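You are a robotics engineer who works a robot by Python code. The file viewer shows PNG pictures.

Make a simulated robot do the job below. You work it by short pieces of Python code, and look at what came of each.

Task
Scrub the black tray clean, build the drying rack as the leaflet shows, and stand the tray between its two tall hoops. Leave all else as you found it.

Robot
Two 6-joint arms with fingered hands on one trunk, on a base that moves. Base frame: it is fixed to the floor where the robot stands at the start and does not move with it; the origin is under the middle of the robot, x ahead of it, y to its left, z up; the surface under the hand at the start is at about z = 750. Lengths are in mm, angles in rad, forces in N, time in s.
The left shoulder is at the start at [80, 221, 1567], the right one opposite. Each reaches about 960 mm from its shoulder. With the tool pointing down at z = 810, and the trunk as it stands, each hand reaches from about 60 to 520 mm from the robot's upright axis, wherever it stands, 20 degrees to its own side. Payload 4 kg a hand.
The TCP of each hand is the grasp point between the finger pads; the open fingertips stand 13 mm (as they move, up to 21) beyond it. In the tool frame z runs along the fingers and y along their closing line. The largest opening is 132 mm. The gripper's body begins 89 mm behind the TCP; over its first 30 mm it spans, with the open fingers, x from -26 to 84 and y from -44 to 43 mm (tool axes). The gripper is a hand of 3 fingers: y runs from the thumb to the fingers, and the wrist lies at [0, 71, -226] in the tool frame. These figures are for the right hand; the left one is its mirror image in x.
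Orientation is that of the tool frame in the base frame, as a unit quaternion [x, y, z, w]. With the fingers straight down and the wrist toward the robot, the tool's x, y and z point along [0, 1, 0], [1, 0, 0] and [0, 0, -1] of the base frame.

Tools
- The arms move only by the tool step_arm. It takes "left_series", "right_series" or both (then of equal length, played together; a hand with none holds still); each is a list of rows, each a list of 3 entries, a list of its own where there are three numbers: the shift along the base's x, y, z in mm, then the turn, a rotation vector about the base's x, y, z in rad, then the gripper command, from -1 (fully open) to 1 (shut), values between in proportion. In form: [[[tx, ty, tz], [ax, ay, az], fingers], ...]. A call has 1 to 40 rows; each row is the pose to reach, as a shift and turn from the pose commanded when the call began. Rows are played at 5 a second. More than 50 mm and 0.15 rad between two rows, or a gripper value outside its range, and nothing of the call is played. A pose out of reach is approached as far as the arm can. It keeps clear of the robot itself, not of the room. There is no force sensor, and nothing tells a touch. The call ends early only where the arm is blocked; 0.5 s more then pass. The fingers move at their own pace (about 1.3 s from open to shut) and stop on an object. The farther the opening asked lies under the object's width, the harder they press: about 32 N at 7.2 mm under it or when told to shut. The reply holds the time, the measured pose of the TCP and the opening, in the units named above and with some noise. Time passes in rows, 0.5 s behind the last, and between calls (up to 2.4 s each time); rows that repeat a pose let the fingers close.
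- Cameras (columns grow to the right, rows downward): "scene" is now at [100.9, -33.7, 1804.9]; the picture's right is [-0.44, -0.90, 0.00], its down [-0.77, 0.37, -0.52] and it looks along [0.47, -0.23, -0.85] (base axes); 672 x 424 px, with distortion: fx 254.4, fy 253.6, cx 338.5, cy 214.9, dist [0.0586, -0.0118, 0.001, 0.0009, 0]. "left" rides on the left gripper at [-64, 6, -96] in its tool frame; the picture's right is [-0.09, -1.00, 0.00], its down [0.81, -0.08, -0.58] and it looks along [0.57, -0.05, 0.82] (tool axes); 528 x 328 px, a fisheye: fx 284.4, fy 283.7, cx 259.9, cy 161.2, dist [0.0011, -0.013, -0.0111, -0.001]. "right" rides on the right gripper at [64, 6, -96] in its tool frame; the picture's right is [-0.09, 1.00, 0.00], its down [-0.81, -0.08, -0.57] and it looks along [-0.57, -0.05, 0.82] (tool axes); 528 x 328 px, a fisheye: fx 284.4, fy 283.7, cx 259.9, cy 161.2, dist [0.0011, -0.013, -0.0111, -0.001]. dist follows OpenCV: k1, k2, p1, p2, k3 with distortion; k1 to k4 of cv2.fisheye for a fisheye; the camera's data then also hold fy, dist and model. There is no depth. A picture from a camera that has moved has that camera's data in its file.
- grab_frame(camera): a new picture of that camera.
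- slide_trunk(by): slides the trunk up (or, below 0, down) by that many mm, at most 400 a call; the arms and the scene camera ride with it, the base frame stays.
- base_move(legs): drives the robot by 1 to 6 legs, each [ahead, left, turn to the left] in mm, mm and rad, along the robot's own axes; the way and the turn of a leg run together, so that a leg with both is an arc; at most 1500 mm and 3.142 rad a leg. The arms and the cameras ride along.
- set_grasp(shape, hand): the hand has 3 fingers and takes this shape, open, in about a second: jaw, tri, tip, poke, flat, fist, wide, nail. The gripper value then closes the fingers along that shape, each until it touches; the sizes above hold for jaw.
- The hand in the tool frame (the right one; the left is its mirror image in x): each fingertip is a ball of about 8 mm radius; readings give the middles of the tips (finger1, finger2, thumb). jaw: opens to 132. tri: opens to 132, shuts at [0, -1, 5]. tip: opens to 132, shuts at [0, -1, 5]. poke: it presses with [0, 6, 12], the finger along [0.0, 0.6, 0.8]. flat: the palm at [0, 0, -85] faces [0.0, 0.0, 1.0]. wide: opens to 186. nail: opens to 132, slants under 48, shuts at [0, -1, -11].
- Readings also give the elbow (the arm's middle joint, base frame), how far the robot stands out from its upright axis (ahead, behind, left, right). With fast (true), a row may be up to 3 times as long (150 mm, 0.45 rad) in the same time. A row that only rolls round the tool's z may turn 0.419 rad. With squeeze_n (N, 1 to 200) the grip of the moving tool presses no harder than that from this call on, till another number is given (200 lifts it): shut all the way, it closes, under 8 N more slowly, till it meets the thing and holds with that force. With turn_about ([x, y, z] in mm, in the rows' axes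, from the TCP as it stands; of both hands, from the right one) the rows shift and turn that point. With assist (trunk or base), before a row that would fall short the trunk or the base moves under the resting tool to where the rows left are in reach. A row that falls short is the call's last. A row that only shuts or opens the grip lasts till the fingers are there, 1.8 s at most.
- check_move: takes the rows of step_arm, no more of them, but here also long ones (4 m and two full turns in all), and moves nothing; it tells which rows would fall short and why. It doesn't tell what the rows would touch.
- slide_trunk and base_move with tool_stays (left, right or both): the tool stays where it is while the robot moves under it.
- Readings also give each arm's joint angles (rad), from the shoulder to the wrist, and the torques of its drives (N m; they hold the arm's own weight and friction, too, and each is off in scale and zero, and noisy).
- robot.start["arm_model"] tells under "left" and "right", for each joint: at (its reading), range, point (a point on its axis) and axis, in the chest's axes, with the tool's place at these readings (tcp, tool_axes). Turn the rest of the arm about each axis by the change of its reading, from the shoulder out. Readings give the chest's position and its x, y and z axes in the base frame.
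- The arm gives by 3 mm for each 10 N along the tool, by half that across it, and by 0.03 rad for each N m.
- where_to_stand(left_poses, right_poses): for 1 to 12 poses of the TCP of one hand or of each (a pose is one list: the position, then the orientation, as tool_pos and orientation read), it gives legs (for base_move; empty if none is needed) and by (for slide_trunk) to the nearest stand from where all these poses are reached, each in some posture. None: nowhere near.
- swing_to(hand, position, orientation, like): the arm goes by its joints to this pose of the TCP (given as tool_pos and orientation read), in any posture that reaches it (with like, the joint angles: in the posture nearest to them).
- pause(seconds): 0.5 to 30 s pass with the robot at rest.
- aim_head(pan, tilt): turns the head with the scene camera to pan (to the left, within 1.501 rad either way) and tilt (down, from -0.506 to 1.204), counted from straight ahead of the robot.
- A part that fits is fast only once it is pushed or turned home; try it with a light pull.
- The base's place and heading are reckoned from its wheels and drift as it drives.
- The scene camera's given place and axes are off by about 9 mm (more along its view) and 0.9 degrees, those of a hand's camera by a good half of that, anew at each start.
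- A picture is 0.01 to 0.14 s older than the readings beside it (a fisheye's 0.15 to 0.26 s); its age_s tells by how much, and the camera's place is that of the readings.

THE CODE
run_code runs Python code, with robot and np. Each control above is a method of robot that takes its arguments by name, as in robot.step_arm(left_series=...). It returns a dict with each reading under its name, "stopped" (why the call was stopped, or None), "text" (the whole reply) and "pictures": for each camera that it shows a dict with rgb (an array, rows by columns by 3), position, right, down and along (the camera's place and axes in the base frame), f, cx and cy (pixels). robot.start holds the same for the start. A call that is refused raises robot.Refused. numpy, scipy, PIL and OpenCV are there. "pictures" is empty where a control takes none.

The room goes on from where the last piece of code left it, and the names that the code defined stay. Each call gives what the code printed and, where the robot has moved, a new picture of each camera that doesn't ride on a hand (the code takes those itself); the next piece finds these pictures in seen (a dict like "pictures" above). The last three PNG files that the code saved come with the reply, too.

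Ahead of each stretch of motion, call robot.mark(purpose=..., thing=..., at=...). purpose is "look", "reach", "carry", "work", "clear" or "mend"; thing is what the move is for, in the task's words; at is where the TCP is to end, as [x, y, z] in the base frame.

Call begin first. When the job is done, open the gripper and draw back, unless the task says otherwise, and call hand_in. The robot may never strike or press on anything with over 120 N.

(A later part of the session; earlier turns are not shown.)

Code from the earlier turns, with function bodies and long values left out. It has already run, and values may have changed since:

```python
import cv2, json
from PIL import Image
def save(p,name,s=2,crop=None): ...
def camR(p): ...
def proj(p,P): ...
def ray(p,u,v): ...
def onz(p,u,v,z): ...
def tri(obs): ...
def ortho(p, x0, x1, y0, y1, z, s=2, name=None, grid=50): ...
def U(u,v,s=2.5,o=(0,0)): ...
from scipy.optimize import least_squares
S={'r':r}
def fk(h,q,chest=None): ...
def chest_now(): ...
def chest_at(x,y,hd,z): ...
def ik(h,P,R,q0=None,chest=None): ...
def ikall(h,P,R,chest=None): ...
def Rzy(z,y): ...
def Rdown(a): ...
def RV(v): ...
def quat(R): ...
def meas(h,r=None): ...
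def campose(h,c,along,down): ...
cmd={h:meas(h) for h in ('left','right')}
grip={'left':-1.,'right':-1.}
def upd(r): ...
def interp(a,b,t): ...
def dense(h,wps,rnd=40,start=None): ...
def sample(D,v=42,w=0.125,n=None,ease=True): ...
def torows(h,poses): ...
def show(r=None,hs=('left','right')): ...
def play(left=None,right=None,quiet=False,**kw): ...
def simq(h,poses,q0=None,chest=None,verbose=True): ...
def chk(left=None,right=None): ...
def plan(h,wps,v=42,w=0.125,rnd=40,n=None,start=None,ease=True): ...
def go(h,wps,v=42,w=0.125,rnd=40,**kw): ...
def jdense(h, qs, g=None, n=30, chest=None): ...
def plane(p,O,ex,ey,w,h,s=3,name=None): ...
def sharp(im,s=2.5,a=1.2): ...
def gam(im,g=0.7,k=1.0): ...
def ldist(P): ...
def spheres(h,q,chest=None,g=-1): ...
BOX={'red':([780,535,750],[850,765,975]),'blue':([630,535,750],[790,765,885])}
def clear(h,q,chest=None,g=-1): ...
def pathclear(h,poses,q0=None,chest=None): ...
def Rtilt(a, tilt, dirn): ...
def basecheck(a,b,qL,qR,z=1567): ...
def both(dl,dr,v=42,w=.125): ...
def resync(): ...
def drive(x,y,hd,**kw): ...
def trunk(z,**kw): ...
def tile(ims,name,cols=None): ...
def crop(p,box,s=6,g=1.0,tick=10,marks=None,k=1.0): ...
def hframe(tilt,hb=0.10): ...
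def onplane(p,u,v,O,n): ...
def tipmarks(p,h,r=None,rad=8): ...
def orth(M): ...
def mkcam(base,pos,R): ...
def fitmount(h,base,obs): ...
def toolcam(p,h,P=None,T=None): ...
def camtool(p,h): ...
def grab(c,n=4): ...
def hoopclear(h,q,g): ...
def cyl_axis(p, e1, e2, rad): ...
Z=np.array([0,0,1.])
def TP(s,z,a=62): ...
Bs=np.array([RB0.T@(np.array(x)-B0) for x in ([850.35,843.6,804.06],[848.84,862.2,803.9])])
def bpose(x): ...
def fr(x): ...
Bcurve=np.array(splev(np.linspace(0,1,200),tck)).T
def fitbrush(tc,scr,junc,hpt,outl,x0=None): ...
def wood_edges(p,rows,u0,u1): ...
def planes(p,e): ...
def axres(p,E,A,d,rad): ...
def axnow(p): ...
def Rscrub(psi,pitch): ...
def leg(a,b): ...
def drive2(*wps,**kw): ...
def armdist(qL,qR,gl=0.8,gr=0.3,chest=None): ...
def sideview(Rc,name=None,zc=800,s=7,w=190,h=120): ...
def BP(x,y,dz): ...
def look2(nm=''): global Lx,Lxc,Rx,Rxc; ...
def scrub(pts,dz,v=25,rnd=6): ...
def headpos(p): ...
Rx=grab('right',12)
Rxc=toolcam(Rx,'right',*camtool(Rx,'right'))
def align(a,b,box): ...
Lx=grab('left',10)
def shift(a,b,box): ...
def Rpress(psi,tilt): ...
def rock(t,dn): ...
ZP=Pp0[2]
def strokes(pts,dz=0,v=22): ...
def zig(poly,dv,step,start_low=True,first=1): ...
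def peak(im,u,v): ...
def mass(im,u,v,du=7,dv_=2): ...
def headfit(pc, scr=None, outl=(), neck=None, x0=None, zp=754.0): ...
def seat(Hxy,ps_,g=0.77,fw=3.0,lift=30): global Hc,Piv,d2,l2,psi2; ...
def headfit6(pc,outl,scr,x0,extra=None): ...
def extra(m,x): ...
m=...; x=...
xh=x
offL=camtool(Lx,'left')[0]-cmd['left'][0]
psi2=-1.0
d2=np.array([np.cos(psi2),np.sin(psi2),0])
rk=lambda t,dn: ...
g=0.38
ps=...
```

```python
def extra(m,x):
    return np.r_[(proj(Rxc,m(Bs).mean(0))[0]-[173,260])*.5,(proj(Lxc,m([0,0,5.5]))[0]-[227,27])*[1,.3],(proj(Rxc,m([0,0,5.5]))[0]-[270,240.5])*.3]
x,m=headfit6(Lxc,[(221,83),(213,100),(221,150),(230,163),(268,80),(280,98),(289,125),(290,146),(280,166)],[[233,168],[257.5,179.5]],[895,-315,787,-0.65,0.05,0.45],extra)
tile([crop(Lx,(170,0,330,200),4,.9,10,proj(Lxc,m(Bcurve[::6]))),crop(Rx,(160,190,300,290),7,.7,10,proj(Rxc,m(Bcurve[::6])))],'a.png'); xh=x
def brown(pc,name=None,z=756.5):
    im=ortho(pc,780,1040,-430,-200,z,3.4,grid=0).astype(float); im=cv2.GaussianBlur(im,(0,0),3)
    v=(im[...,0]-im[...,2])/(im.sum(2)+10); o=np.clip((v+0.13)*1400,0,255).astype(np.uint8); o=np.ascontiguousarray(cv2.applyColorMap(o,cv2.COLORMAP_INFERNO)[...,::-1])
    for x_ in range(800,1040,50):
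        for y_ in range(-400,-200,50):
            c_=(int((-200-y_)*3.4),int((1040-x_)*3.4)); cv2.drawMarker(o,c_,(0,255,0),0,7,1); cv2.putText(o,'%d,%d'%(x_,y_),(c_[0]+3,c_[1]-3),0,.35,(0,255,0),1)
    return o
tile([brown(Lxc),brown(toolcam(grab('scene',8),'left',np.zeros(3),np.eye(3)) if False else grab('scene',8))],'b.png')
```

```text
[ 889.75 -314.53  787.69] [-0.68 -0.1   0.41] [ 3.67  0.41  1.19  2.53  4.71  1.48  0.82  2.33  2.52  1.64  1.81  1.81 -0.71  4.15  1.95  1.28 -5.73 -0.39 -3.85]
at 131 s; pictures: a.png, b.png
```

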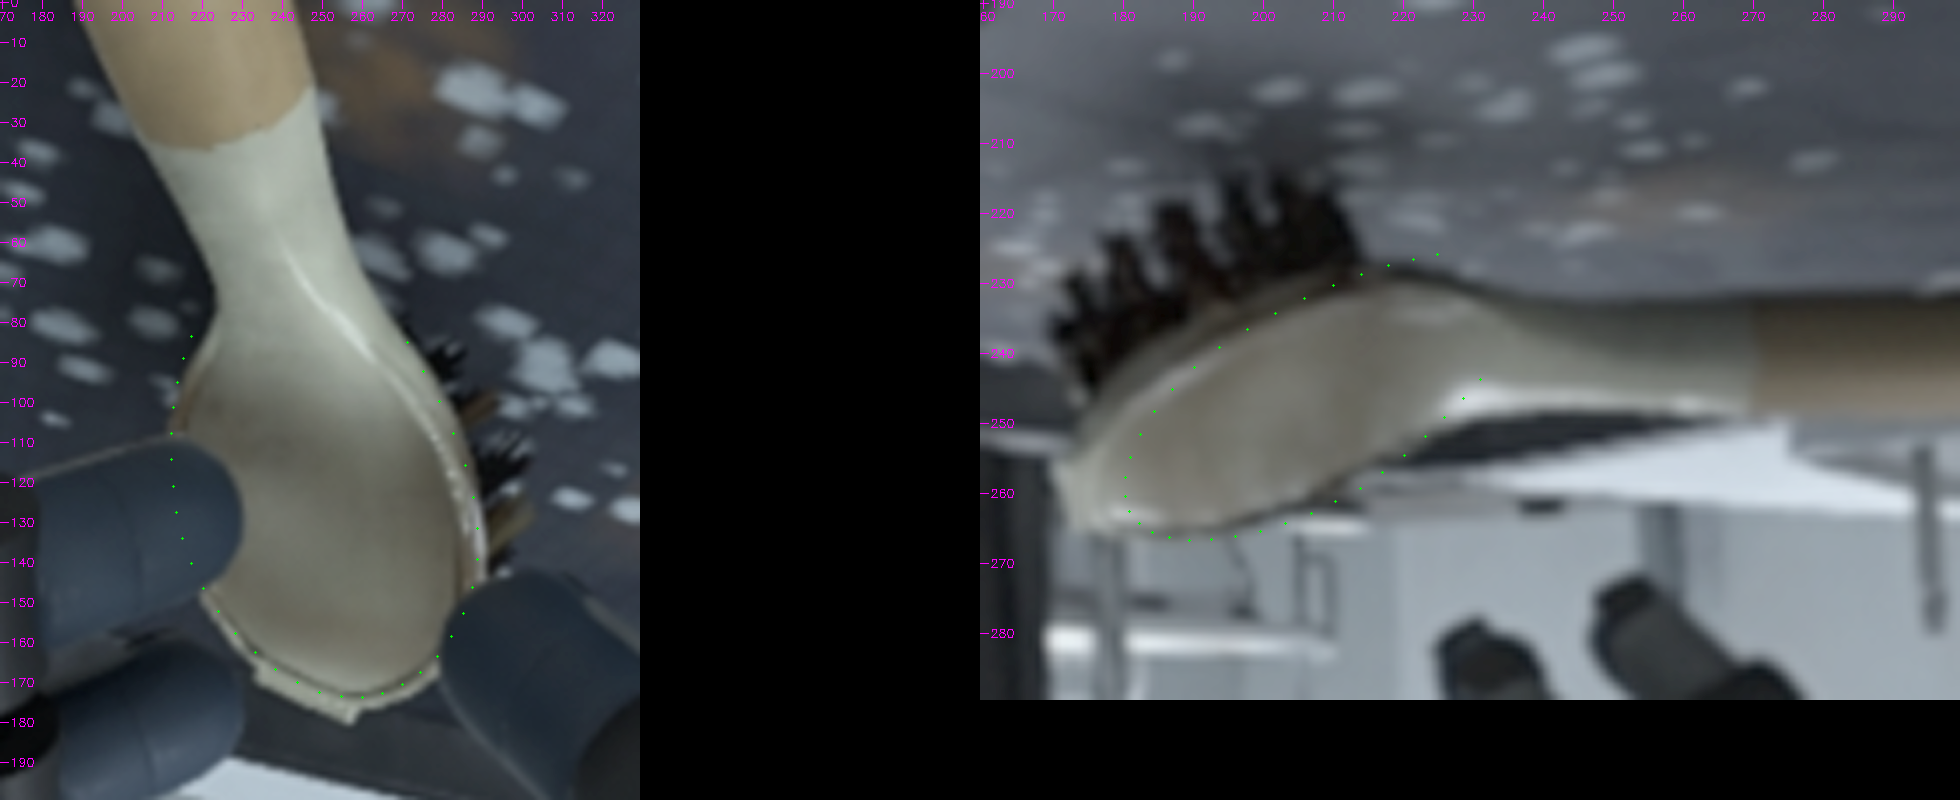

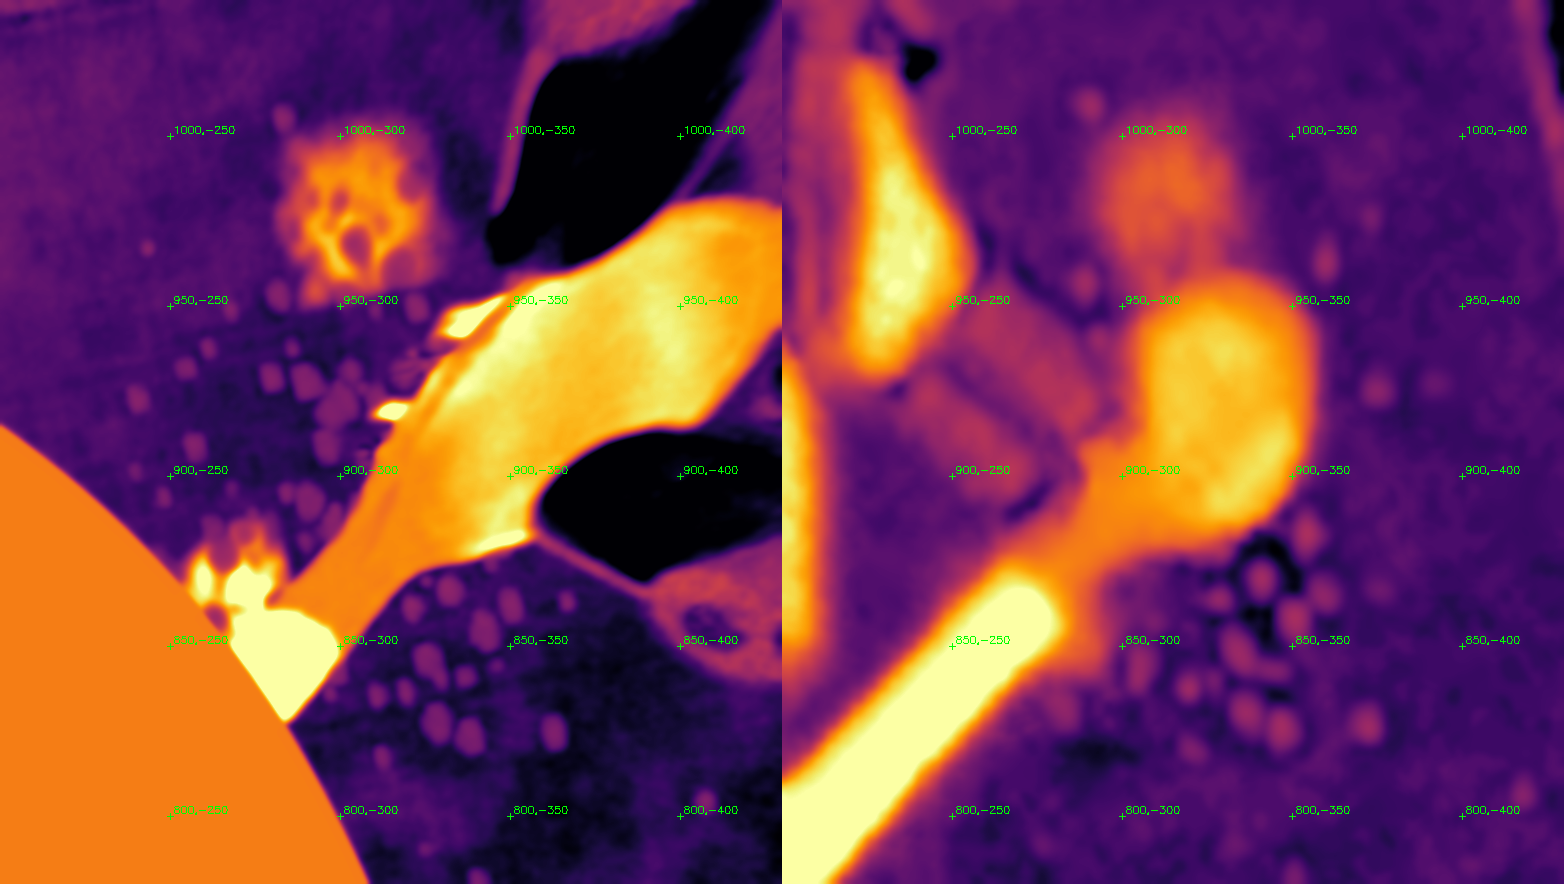

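```python
def extra(m,x): return np.r_[(proj(Lxc,m([0,0,5.5]))[0]-[227,27])*[1,.05],(x[4]-0.02)/0.02,(x[2]-787)/1.5]
x,m=headfit6(Lxc,[(221,83),(213,100),(221,150),(230,163),(268,80),(280,98),(289,125),(290,146),(280,166)],[[233,168],[257.5,179.5]],[895,-315,787,-0.65,0.05,0.45],extra); xh=x
offL=np.array([2.0,2.0,-1.0]); TIP=np.array([0,0.0,12.7])
def seat6(x,g=0.77,fw=3.0):
    ps_=x[3]; d=np.array([np.cos(ps_),np.sin(ps_),0]); l=np.array([-d[1],d[0],0]); roll=x[5]; t0=0.505-x[4]
    Rr=RV(roll*d); H0=x[:3]+fw*(Rr@(d*0.875+Z*0.485))
    piv=x[:3]+Rr@(-3.5*d-35*Z-np.sign(roll)*min(9,abs(roll)*30)*l); 
    def pose(s,t,dn):
        A=RV(-s*roll*d); H=piv+A@(H0-piv); R=A@Rr@Rpress(ps_,t0)
        pv=np.r_[(piv+0)[:2],754.]; B=RV(t*l); H=pv+B@(H-pv); R=B@R
        return (H+R[:,2]*dn-R@TIP-offL,R,g)
    ps=plan('left',[pose(0,0,-22),pose(0,0,-7)],v=16,w=0.11,rnd=6)+[pose(0,0,-3),pose(0.1,0.02,-0.5)]
    if abs(roll)>0.12: ps+=[pose(s,0.05+0.15*s,0.3) for s in (0.3,0.55,0.8,1)]; ts=np.linspace(0.3,t0,3)
    else: ps+=[pose(1,0.08,0)]; ts=np.linspace(0.17,t0,4)
    ps+=[pose(1,t,0) for t in ts]; e=pose(1,t0,0); print('end z',e[0][2]); ps+=[(np.r_[e[0][:2],ZP],e[1],g)]
    return ps
ps=seat6(xh); qs=pathclear('left',ps); print(min(int(armdist(q,S['r']['right_joint angles'])) for q in qs))
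play(left=ps); look2(); sideview(Rxc,'b.png',790);
```

```text
[ 887.6  -311.13  790.29] [-0.68 -0.08  0.43] [ 4.61  0.96  1.22  2.62  4.64  0.95  0.38  1.59  1.72  0.97  1.35  1.39 -0.2   0.28 -1.14 -4.83  2.19]
end z 795.4166486392194
left rows 17 worst err 0.0 max jump 0.23 end [ 0.18  0.34  0.    1.31 -0.62 -1.41 -1.91] min [ 0.07 -0.17  0.    1.31 -1.14 -1.41 -2.24] max [ 0.39  0.34  0.    1.84 -0.18 -0.83 -1.28]
  clear {'leaf': 43, 'red': 715, 'blue': 707}
40
NOTE ["left joints allow a turn about the tool's z of: [0.873, -1.222]"]
left t 134.7 pos [ 914.2 -314.3  797.8] err [1.39 0.38 4.9 ] rot [-0.005, 0.0, -0.003] gap 15.4 q [ 0.18  0.33  0.    1.33 -0.61 -1.41 -1.93] tq [ 0.51  6.8   0.54  1.85 -0.19 -0.31 -0.17]
cam-derived minus cmd [2.14 0.01 2.94] [0.42 0.4  2.42] [[-12.3, 15.4, 4.4], [11.8, 14.8, 4.9], [0.2, -16.2, 3.0]]
at 135 s; pictures: scene, a.png, b.png
```

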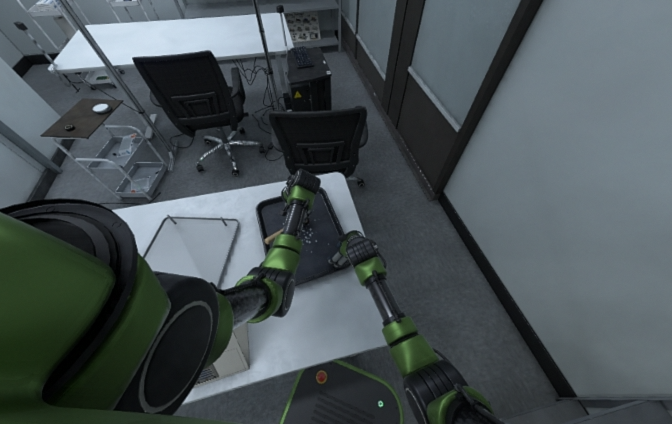

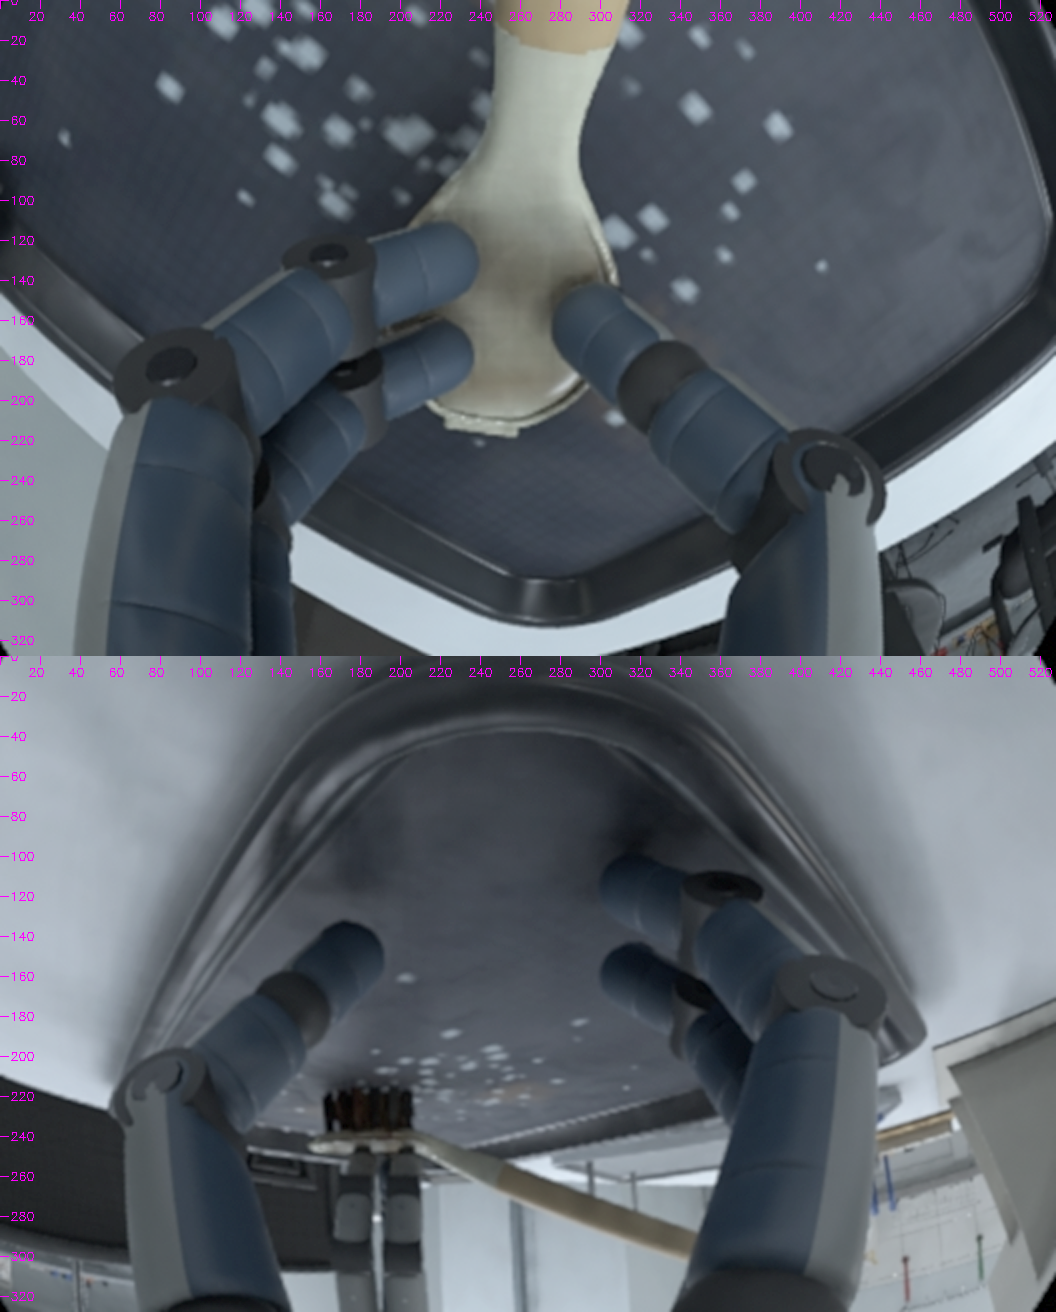

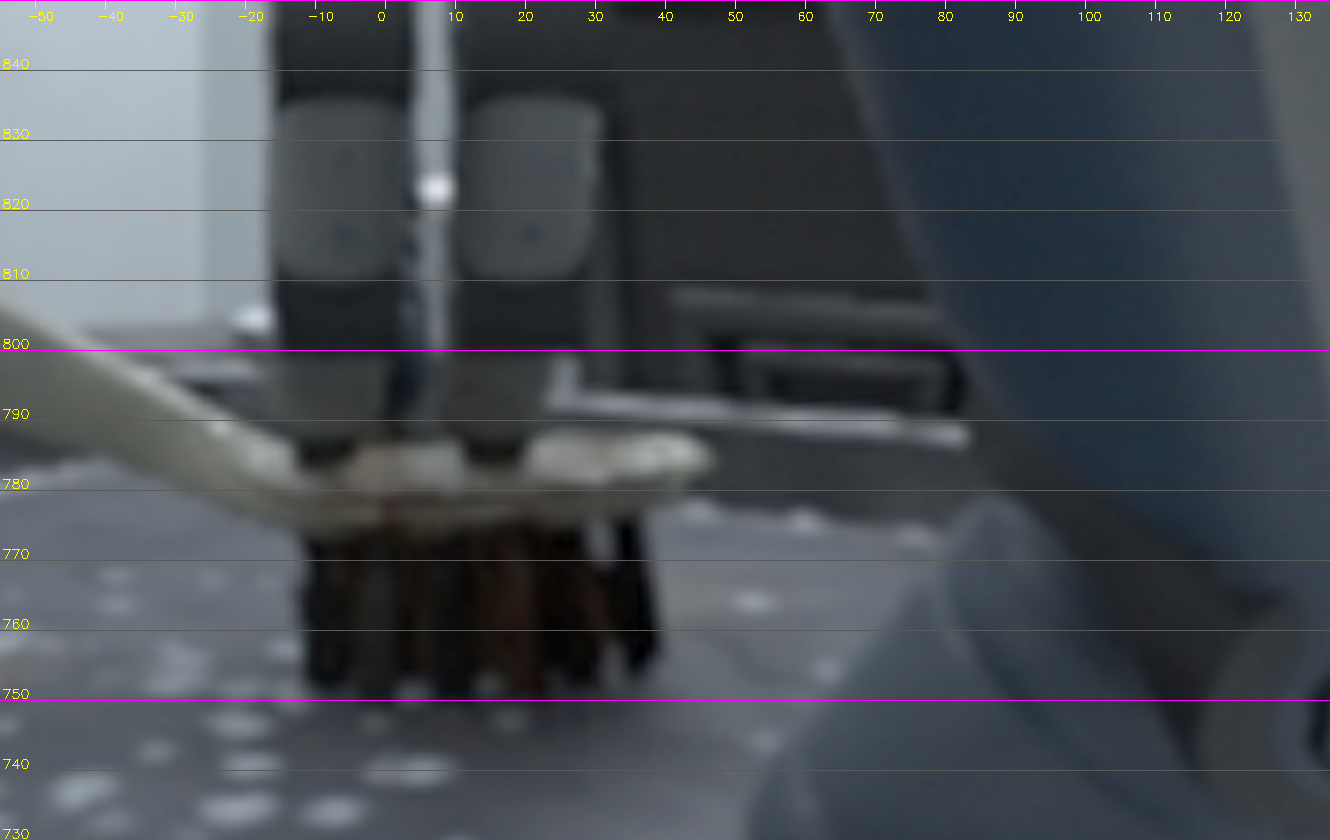

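```python
Pp0,Rp=cmd['left']; hd=-0.70; dv=np.array([np.cos(hd),np.sin(hd)]); nv=np.array([-dv[1],dv[0]])
c=np.array([856,-274.])
pts=[c-28*dv+4*nv,c+25*dv+10*nv,c-22*dv+12*nv,c+22*dv+2*nv,c-25*dv-8*nv,c+22*dv-13*nv,c-20*dv-13*nv,c+60*dv-4*nv]
robot.mark(purpose='work',thing='black tray',at=np.r_[pts[-1],ZP].tolist())
ps=strokes(pts,dz=0,v=20); pathclear('left',ps); play(left=ps); look2()
Image.fromarray(brown(grab('scene',8))).save('b.png')
```

```text
left rows 28 worst err 0.0 max jump 0.07 end [ 0.17  0.3   0.    1.36 -0.62 -1.42 -1.91] min [ 0.17  0.08  0.    1.36 -0.62 -1.45 -2.04] max [ 0.27  0.3   0.    1.65 -0.59 -1.41 -1.91]
  clear {'leaf': 62, 'red': 720, 'blue': 717}
NOTE ["left joints allow a turn about the tool's z of: [0.873, -1.047]"]
left t 140.9 pos [ 899.  -313.3  796.3] err [-0.31  2.41  3.4 ] rot [-0.003, 0.008, -0.001] gap 14.9 q [ 0.17  0.3   0.    1.37 -0.61 -1.44 -1.93] tq [-0.82  9.12  0.61  3.35  0.17  0.49  0.12]
cam-derived minus cmd [1.34 1.54 1.48] [0.45 0.01 2.46] [[-12.1, 14.3, 3.7], [12.4, 12.8, 5.4], [-0.3, -13.6, 3.9]]
at 141 s; pictures: scene, a.png, b.png
```

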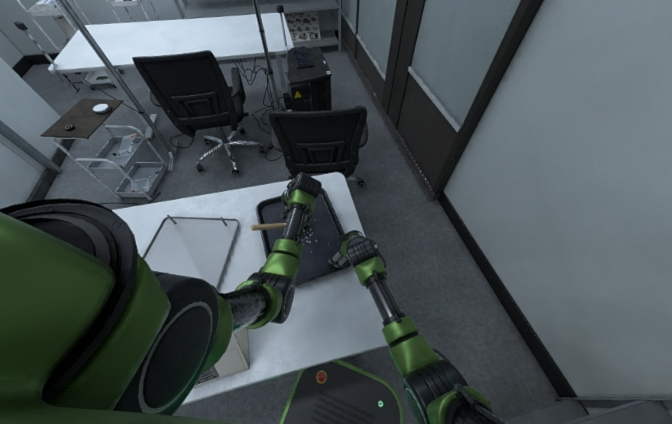

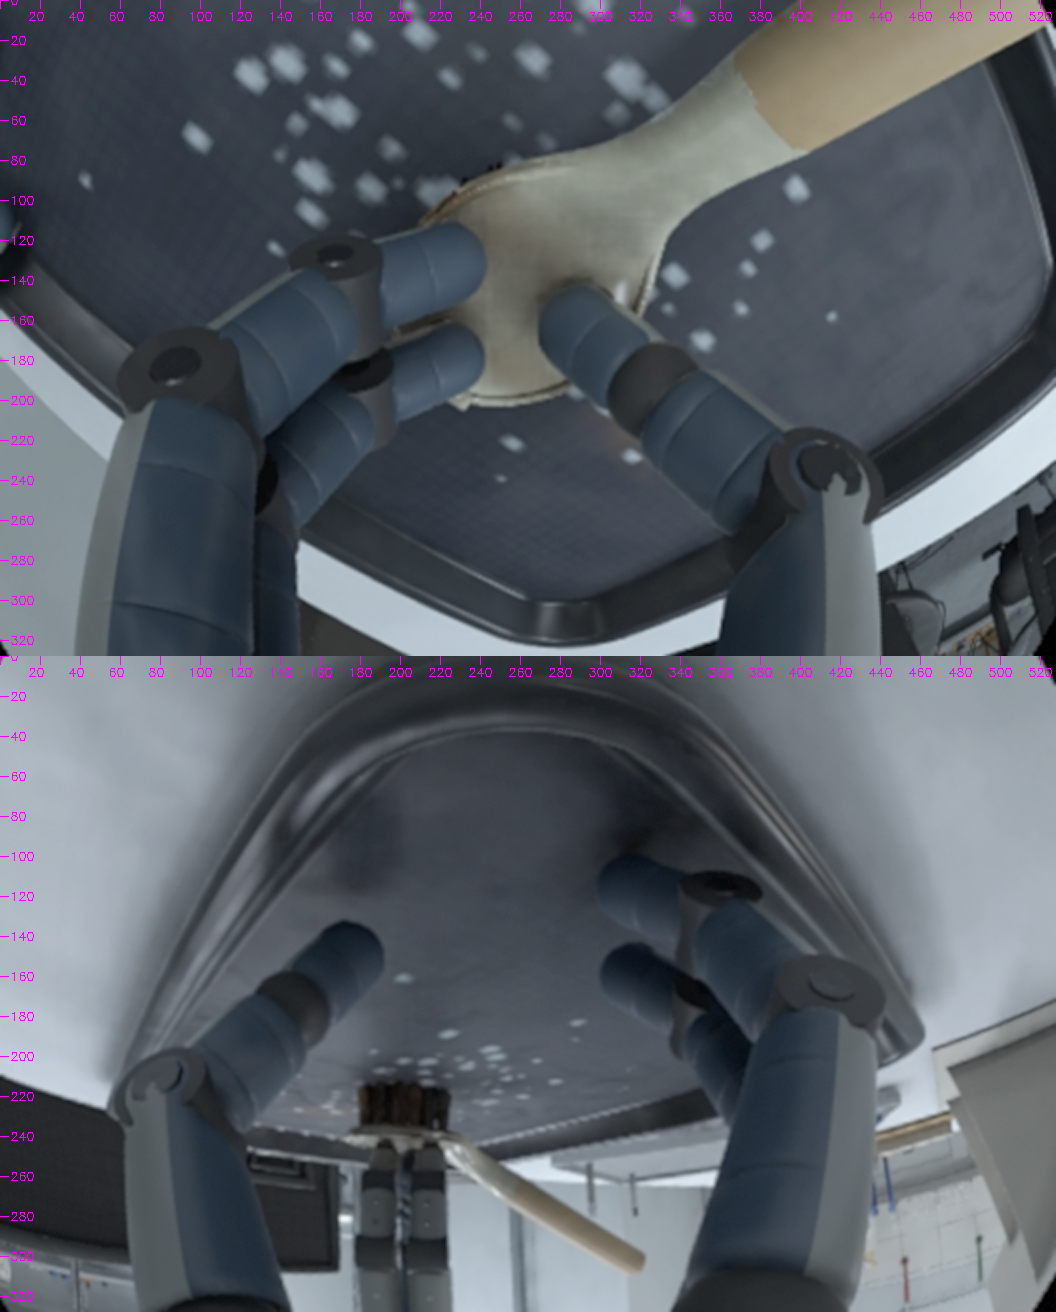

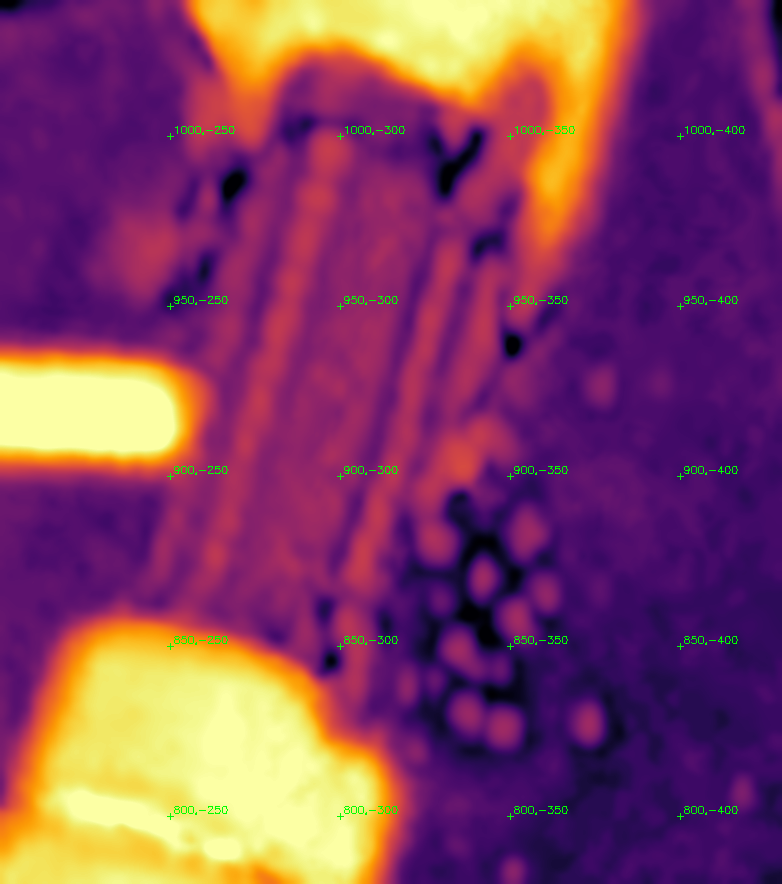

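```python
g=grip['left']; R2=Rpress(-0.2,0); c=np.array([976,-306.])
ps=plan('left',[(np.r_[c+[-14,14],ZP+0.5],R2)],v=14,w=0.09); Rp=R2
hd=-0.85; dv=np.array([np.cos(hd),np.sin(hd)]); nv=np.array([-dv[1],dv[0]]); st=ps[-1]
for p in [c+16*dv-2*nv,c-16*dv+9*nv,c+14*dv+14*nv,c-14*dv+14*nv,c+16*dv+2*nv,c-16*dv-10*nv]:
    seg=plan('left',[(np.r_[p,ZP],Rp)],v=17,start=st,ease=False); ps+=seg; st=seg[-1]
pathclear('left',ps); play(left=ps); look2()
tile([brown(grab('scene',8)),brown(Rxc)],'b.png')
```

```text
left rows 21 worst err 0.0 max jump 0.14 end [ 0.22  0.57  0.    0.94 -0.66 -1.57 -1.48] min [ 0.17  0.32  0.    0.62 -0.67 -1.57 -1.87] max [ 0.25  0.75  0.    1.33 -0.63 -1.44 -1.39]
  clear {'leaf': 78, 'red': 755, 'blue': 741}
NOTE ["left joints allow a turn about the tool's z of: [1.396, -0.873]"]
left t 145.6 pos [ 958.8 -300.7  795.9] err [ 0.87 -0.12  3.  ] rot [-0.007, 0.003, -0.0] gap 15.0 q [ 0.23  0.56  0.    0.97 -0.65 -1.58 -1.5 ] tq [ 0.76 10.09  0.61  3.28 -0.18 -0.38 -0.19]
cam-derived minus cmd [3.49 1.24 3.01] [0.77 0.11 2.18] [[-11.9, 14.5, 3.8], [11.6, 13.9, 5.1], [-0.3, -13.8, 2.8]]
at 146 s; pictures: scene, a.png, b.png
```

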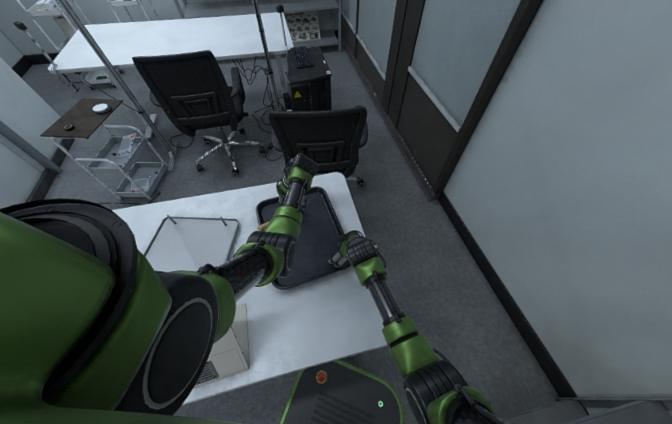

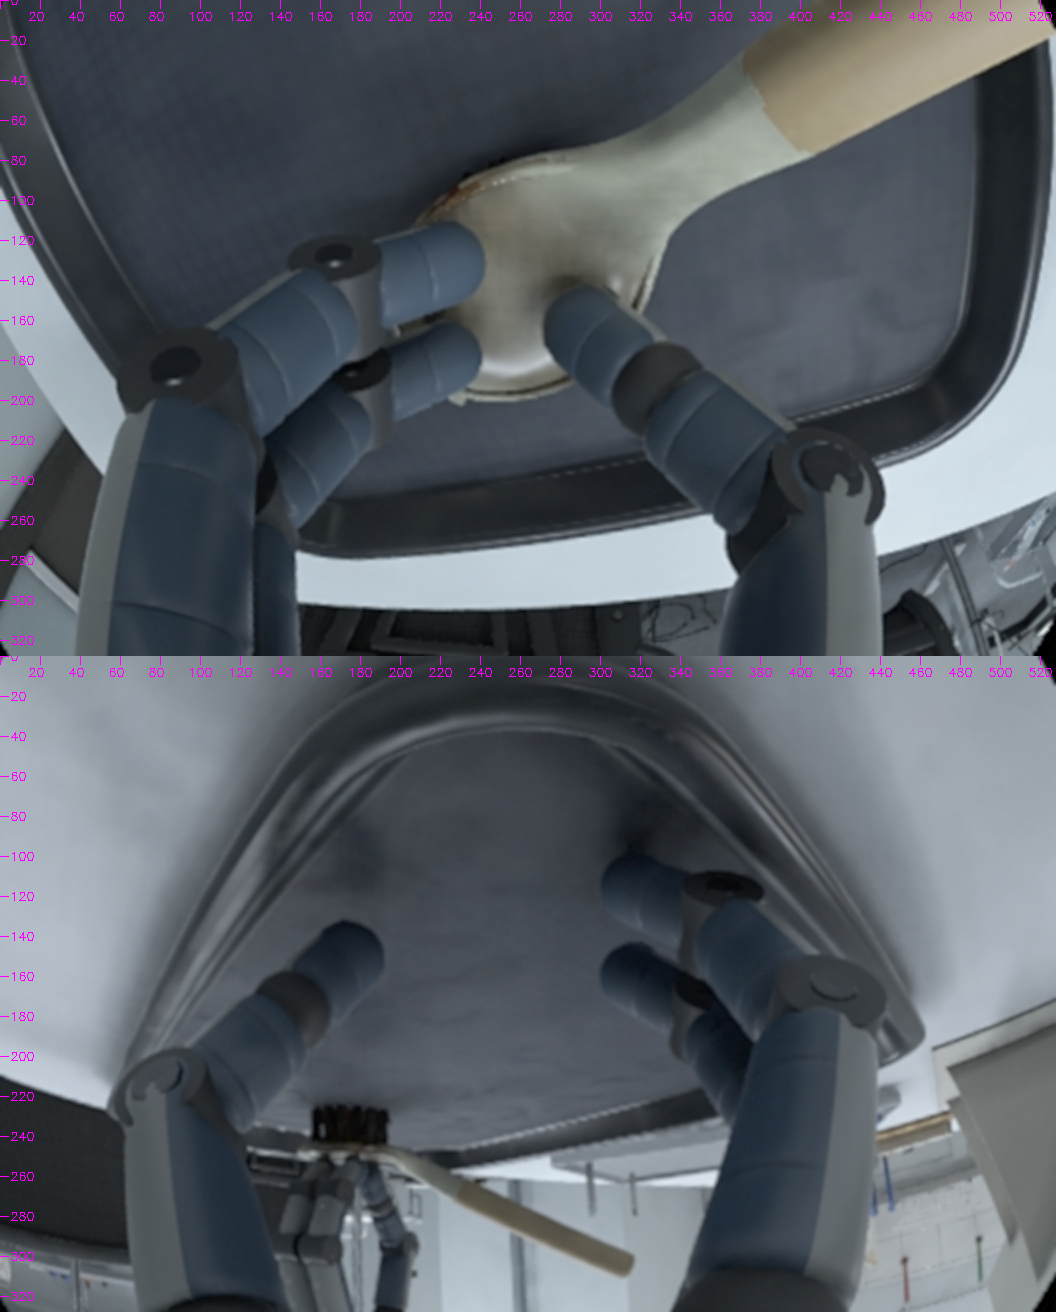

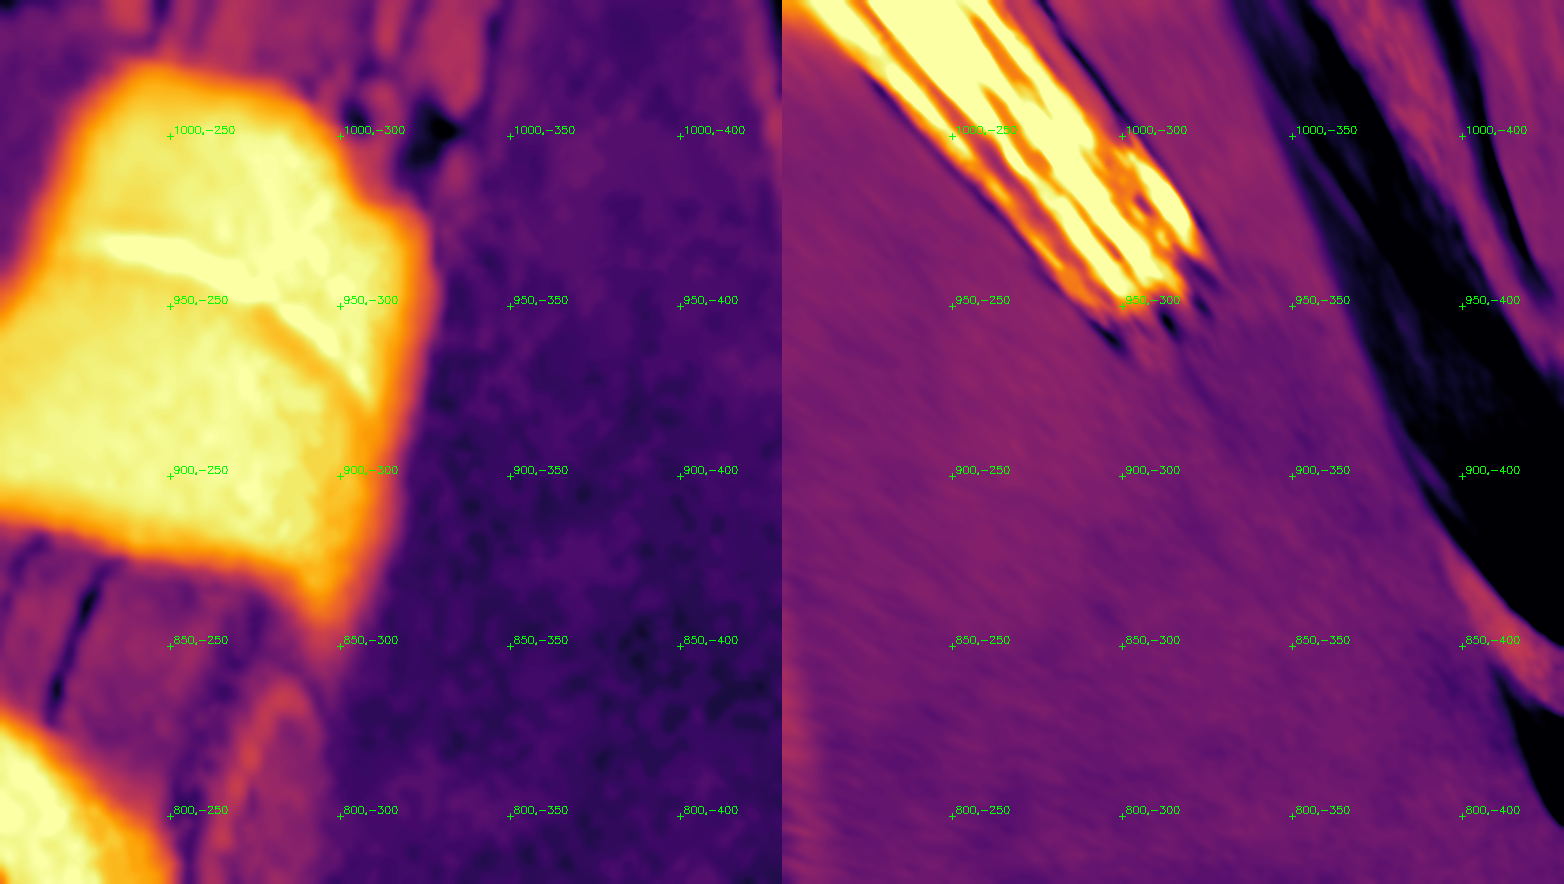

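```python
print(BOX)
look2()
```

```text
{'red': ([780, 535, 750], [850, 765, 975]), 'blue': ([630, 535, 750], [790, 765, 885])}
cam-derived minus cmd [3.49 1.24 3.01] [0.77 0.11 2.18] [[-11.9, 14.5, 3.8], [11.6, 13.9, 5.1], [-0.3, -13.8, 2.8]]
at 146 s; pictures: a.png
```

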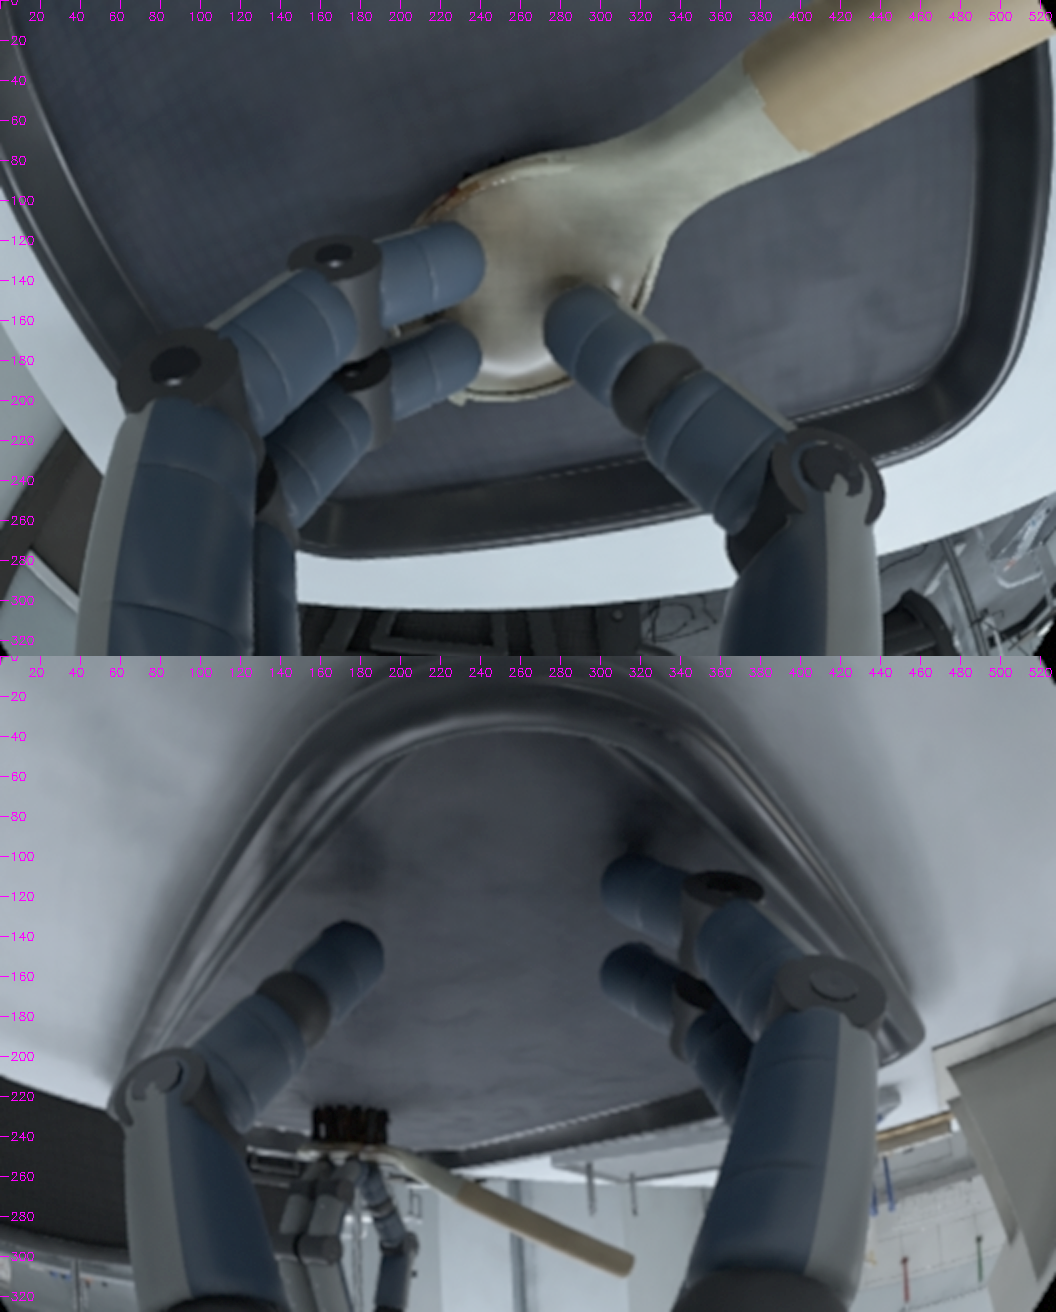

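```python
Sx=grab('scene',4)
a=ortho(Sx,620,1160,-540,-80,757,1.8)
b=ortho(Lxc,620,1160,-540,-80,757,1.8)
tile([gam(a,0.7),gam(b,0.7)],'b.png')
print(Bcurve.shape,Bs,TIP,offL,ZP)
print(S['r']['text'])
```

```text
(200, 3) [[ 93.82 -10.17  39.06]
 [ 93.98   8.49  38.9 ]] [ 0.   0.  12.7] [ 2.  2. -1.] 792.9029085870463
t: 145.6
left_tool_pos: [958.8, -300.7, 795.9]
left_orientation: [0.995, -0.1, -0.003, 0.021]
left_finger_gap: 15.0
left_shape: jaw
left_fingertips: [[-11.9, 14.5, 3.8], [11.6, 13.9, 5.1], [-0.3, -13.8, 2.8]]
left_joint angles: [0.225, 0.559, 0.0, 0.974, -0.654, -1.58, -1.496]
left_joint torques: [0.76, 10.09, 0.61, 3.28, -0.18, -0.38, -0.19]
left_elbow: [620.0, -272.4, 1075.6]
right_tool_pos: [752.3, -438.3, 774.1]
right_orientation: [-0.485, 0.839, 0.125, 0.214]
right_finger_gap: 49.1
right_shape: jaw
right_fingertips: [[11.7, 32.9, 5.2], [-12.3, 33.4, 5.5], [0.1, -34.1, 4.3]]
right_joint angles: [-0.714, 0.223, 0.0, 1.326, -0.244, -0.744, -2.1]
right_joint torques: [-1.83, 11.55, 0.57, 6.21, -0.42, 0.26, -0.15]
right_elbow: [299.4, -572.7, 1020.2]
left joints allow a turn about the tool's z of: [1.396, -0.873]
trunk travel left (down, up): [-627.0, 213.0]
robot x, y, heading: [219.2, -366.2, -0.495]
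stands out: [689.0, 290.0, 470.0, 321.0]
chest position: [222.4, -367.6, 1374.9]
chest axes: [[0.8815, -0.4721, -0.0019], [0.4721, 0.8815, -0.0005], [0.002, -0.0005, 1.0]]
head pan, tilt: [0.353, 0.949]
at 146 s; pictures: b.png
```

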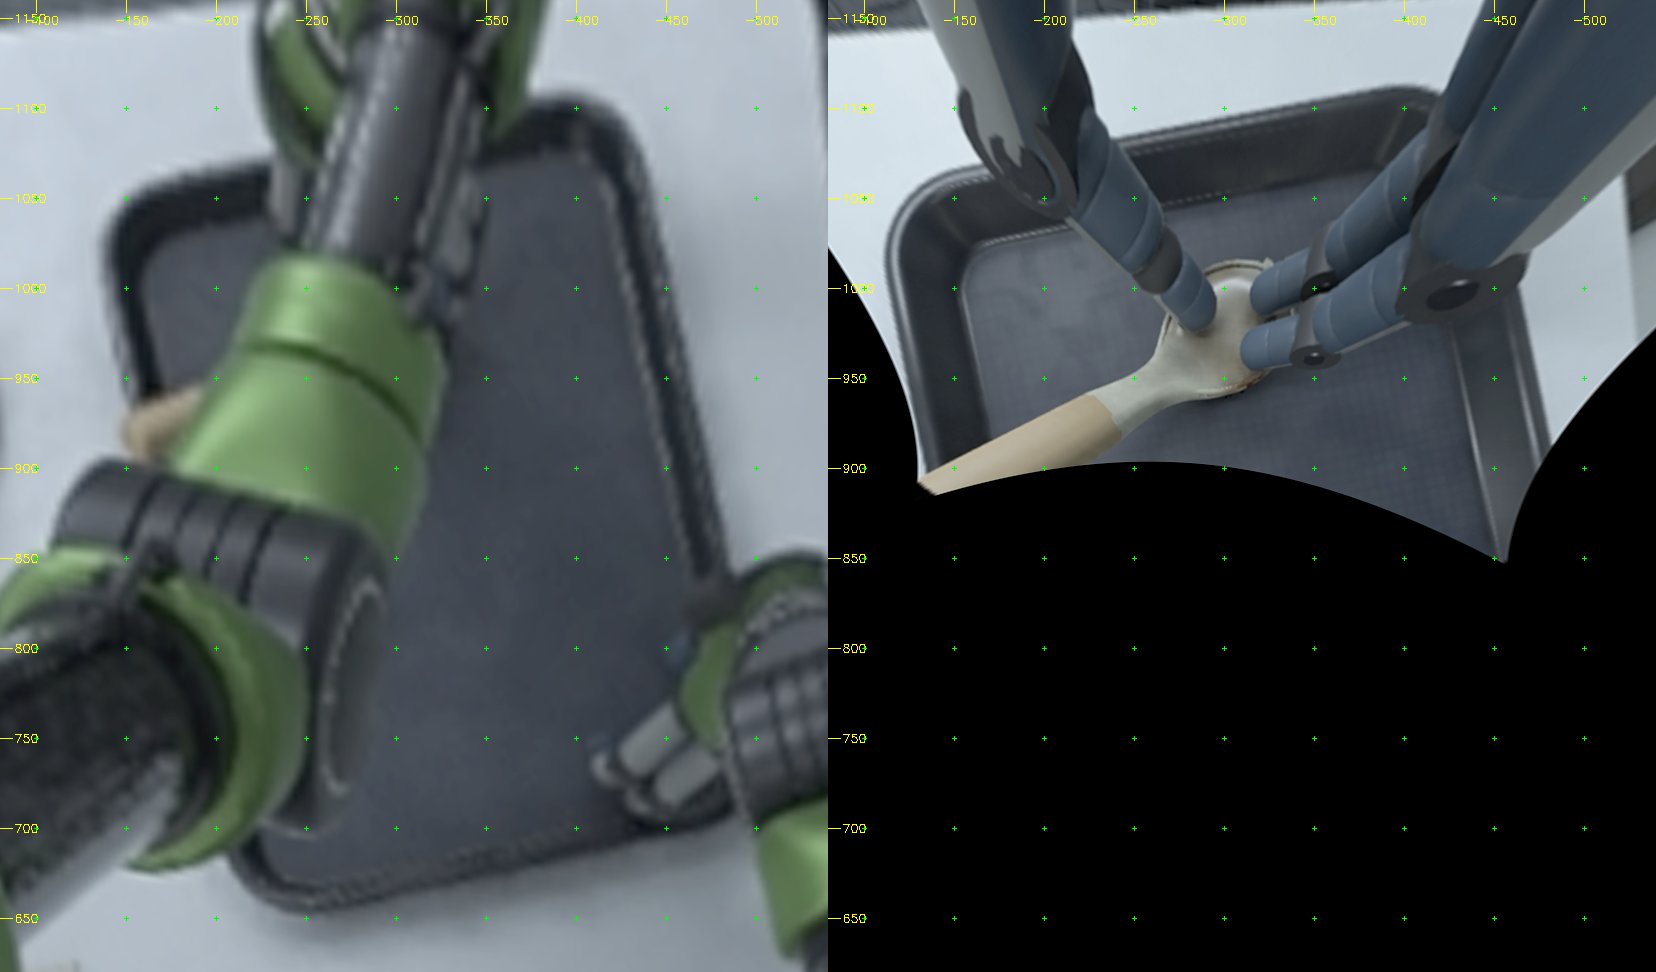

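```python
J,res=tri([(Lxc,386,50),(Rxc,232,269)]); print(J,res)
Hc0=camtool(Lx,'left')[0]+np.array([-3,3,-12.7]); print(Hc0,np.arctan2(Hc0[1]-J[1],Hc0[0]-J[0]))
ax,d=cyl_axis(Lxc,[(372,23),(383,13),(396,3)],[(404,77),(460,50),(526,17)],9.3); print(ax,d,np.arctan2(d[1],d[0]))
tile([crop(Lx,(180,0,420,220),4,.8,20),crop(Rx,(130,200,340,328),4,.7,20)],'b.png')
Rn=Rpress(0.25,0)
ps=plan('left',[(np.array([925,-350,ZP]),Rn)],v=10,w=0.07)
qs=simq('left',ps); print(len(ps),armdist(qs[-1],S['r']['right_joint angles']))
```

```text
[ 915.64 -253.13  805.42] [[3.0, -3.2], [-1.1, -0.1]]
[ 958.42 -296.34  783.21] -0.7904672376046843
[ 882.07 -233.08  847.86] [-0.59  0.35  0.72] 2.6074882028621396
left rows 8 worst err 0.0 max jump 0.07 end [ 0.14  0.6   0.    0.88 -0.56 -1.86 -1.02] min [ 0.14  0.57  0.    0.88 -0.66 -1.86 -1.44] max [ 0.21  0.6   0.    0.95 -0.56 -1.6  -1.02]
8 75.89935484201365
at 146 s; pictures: b.png
```

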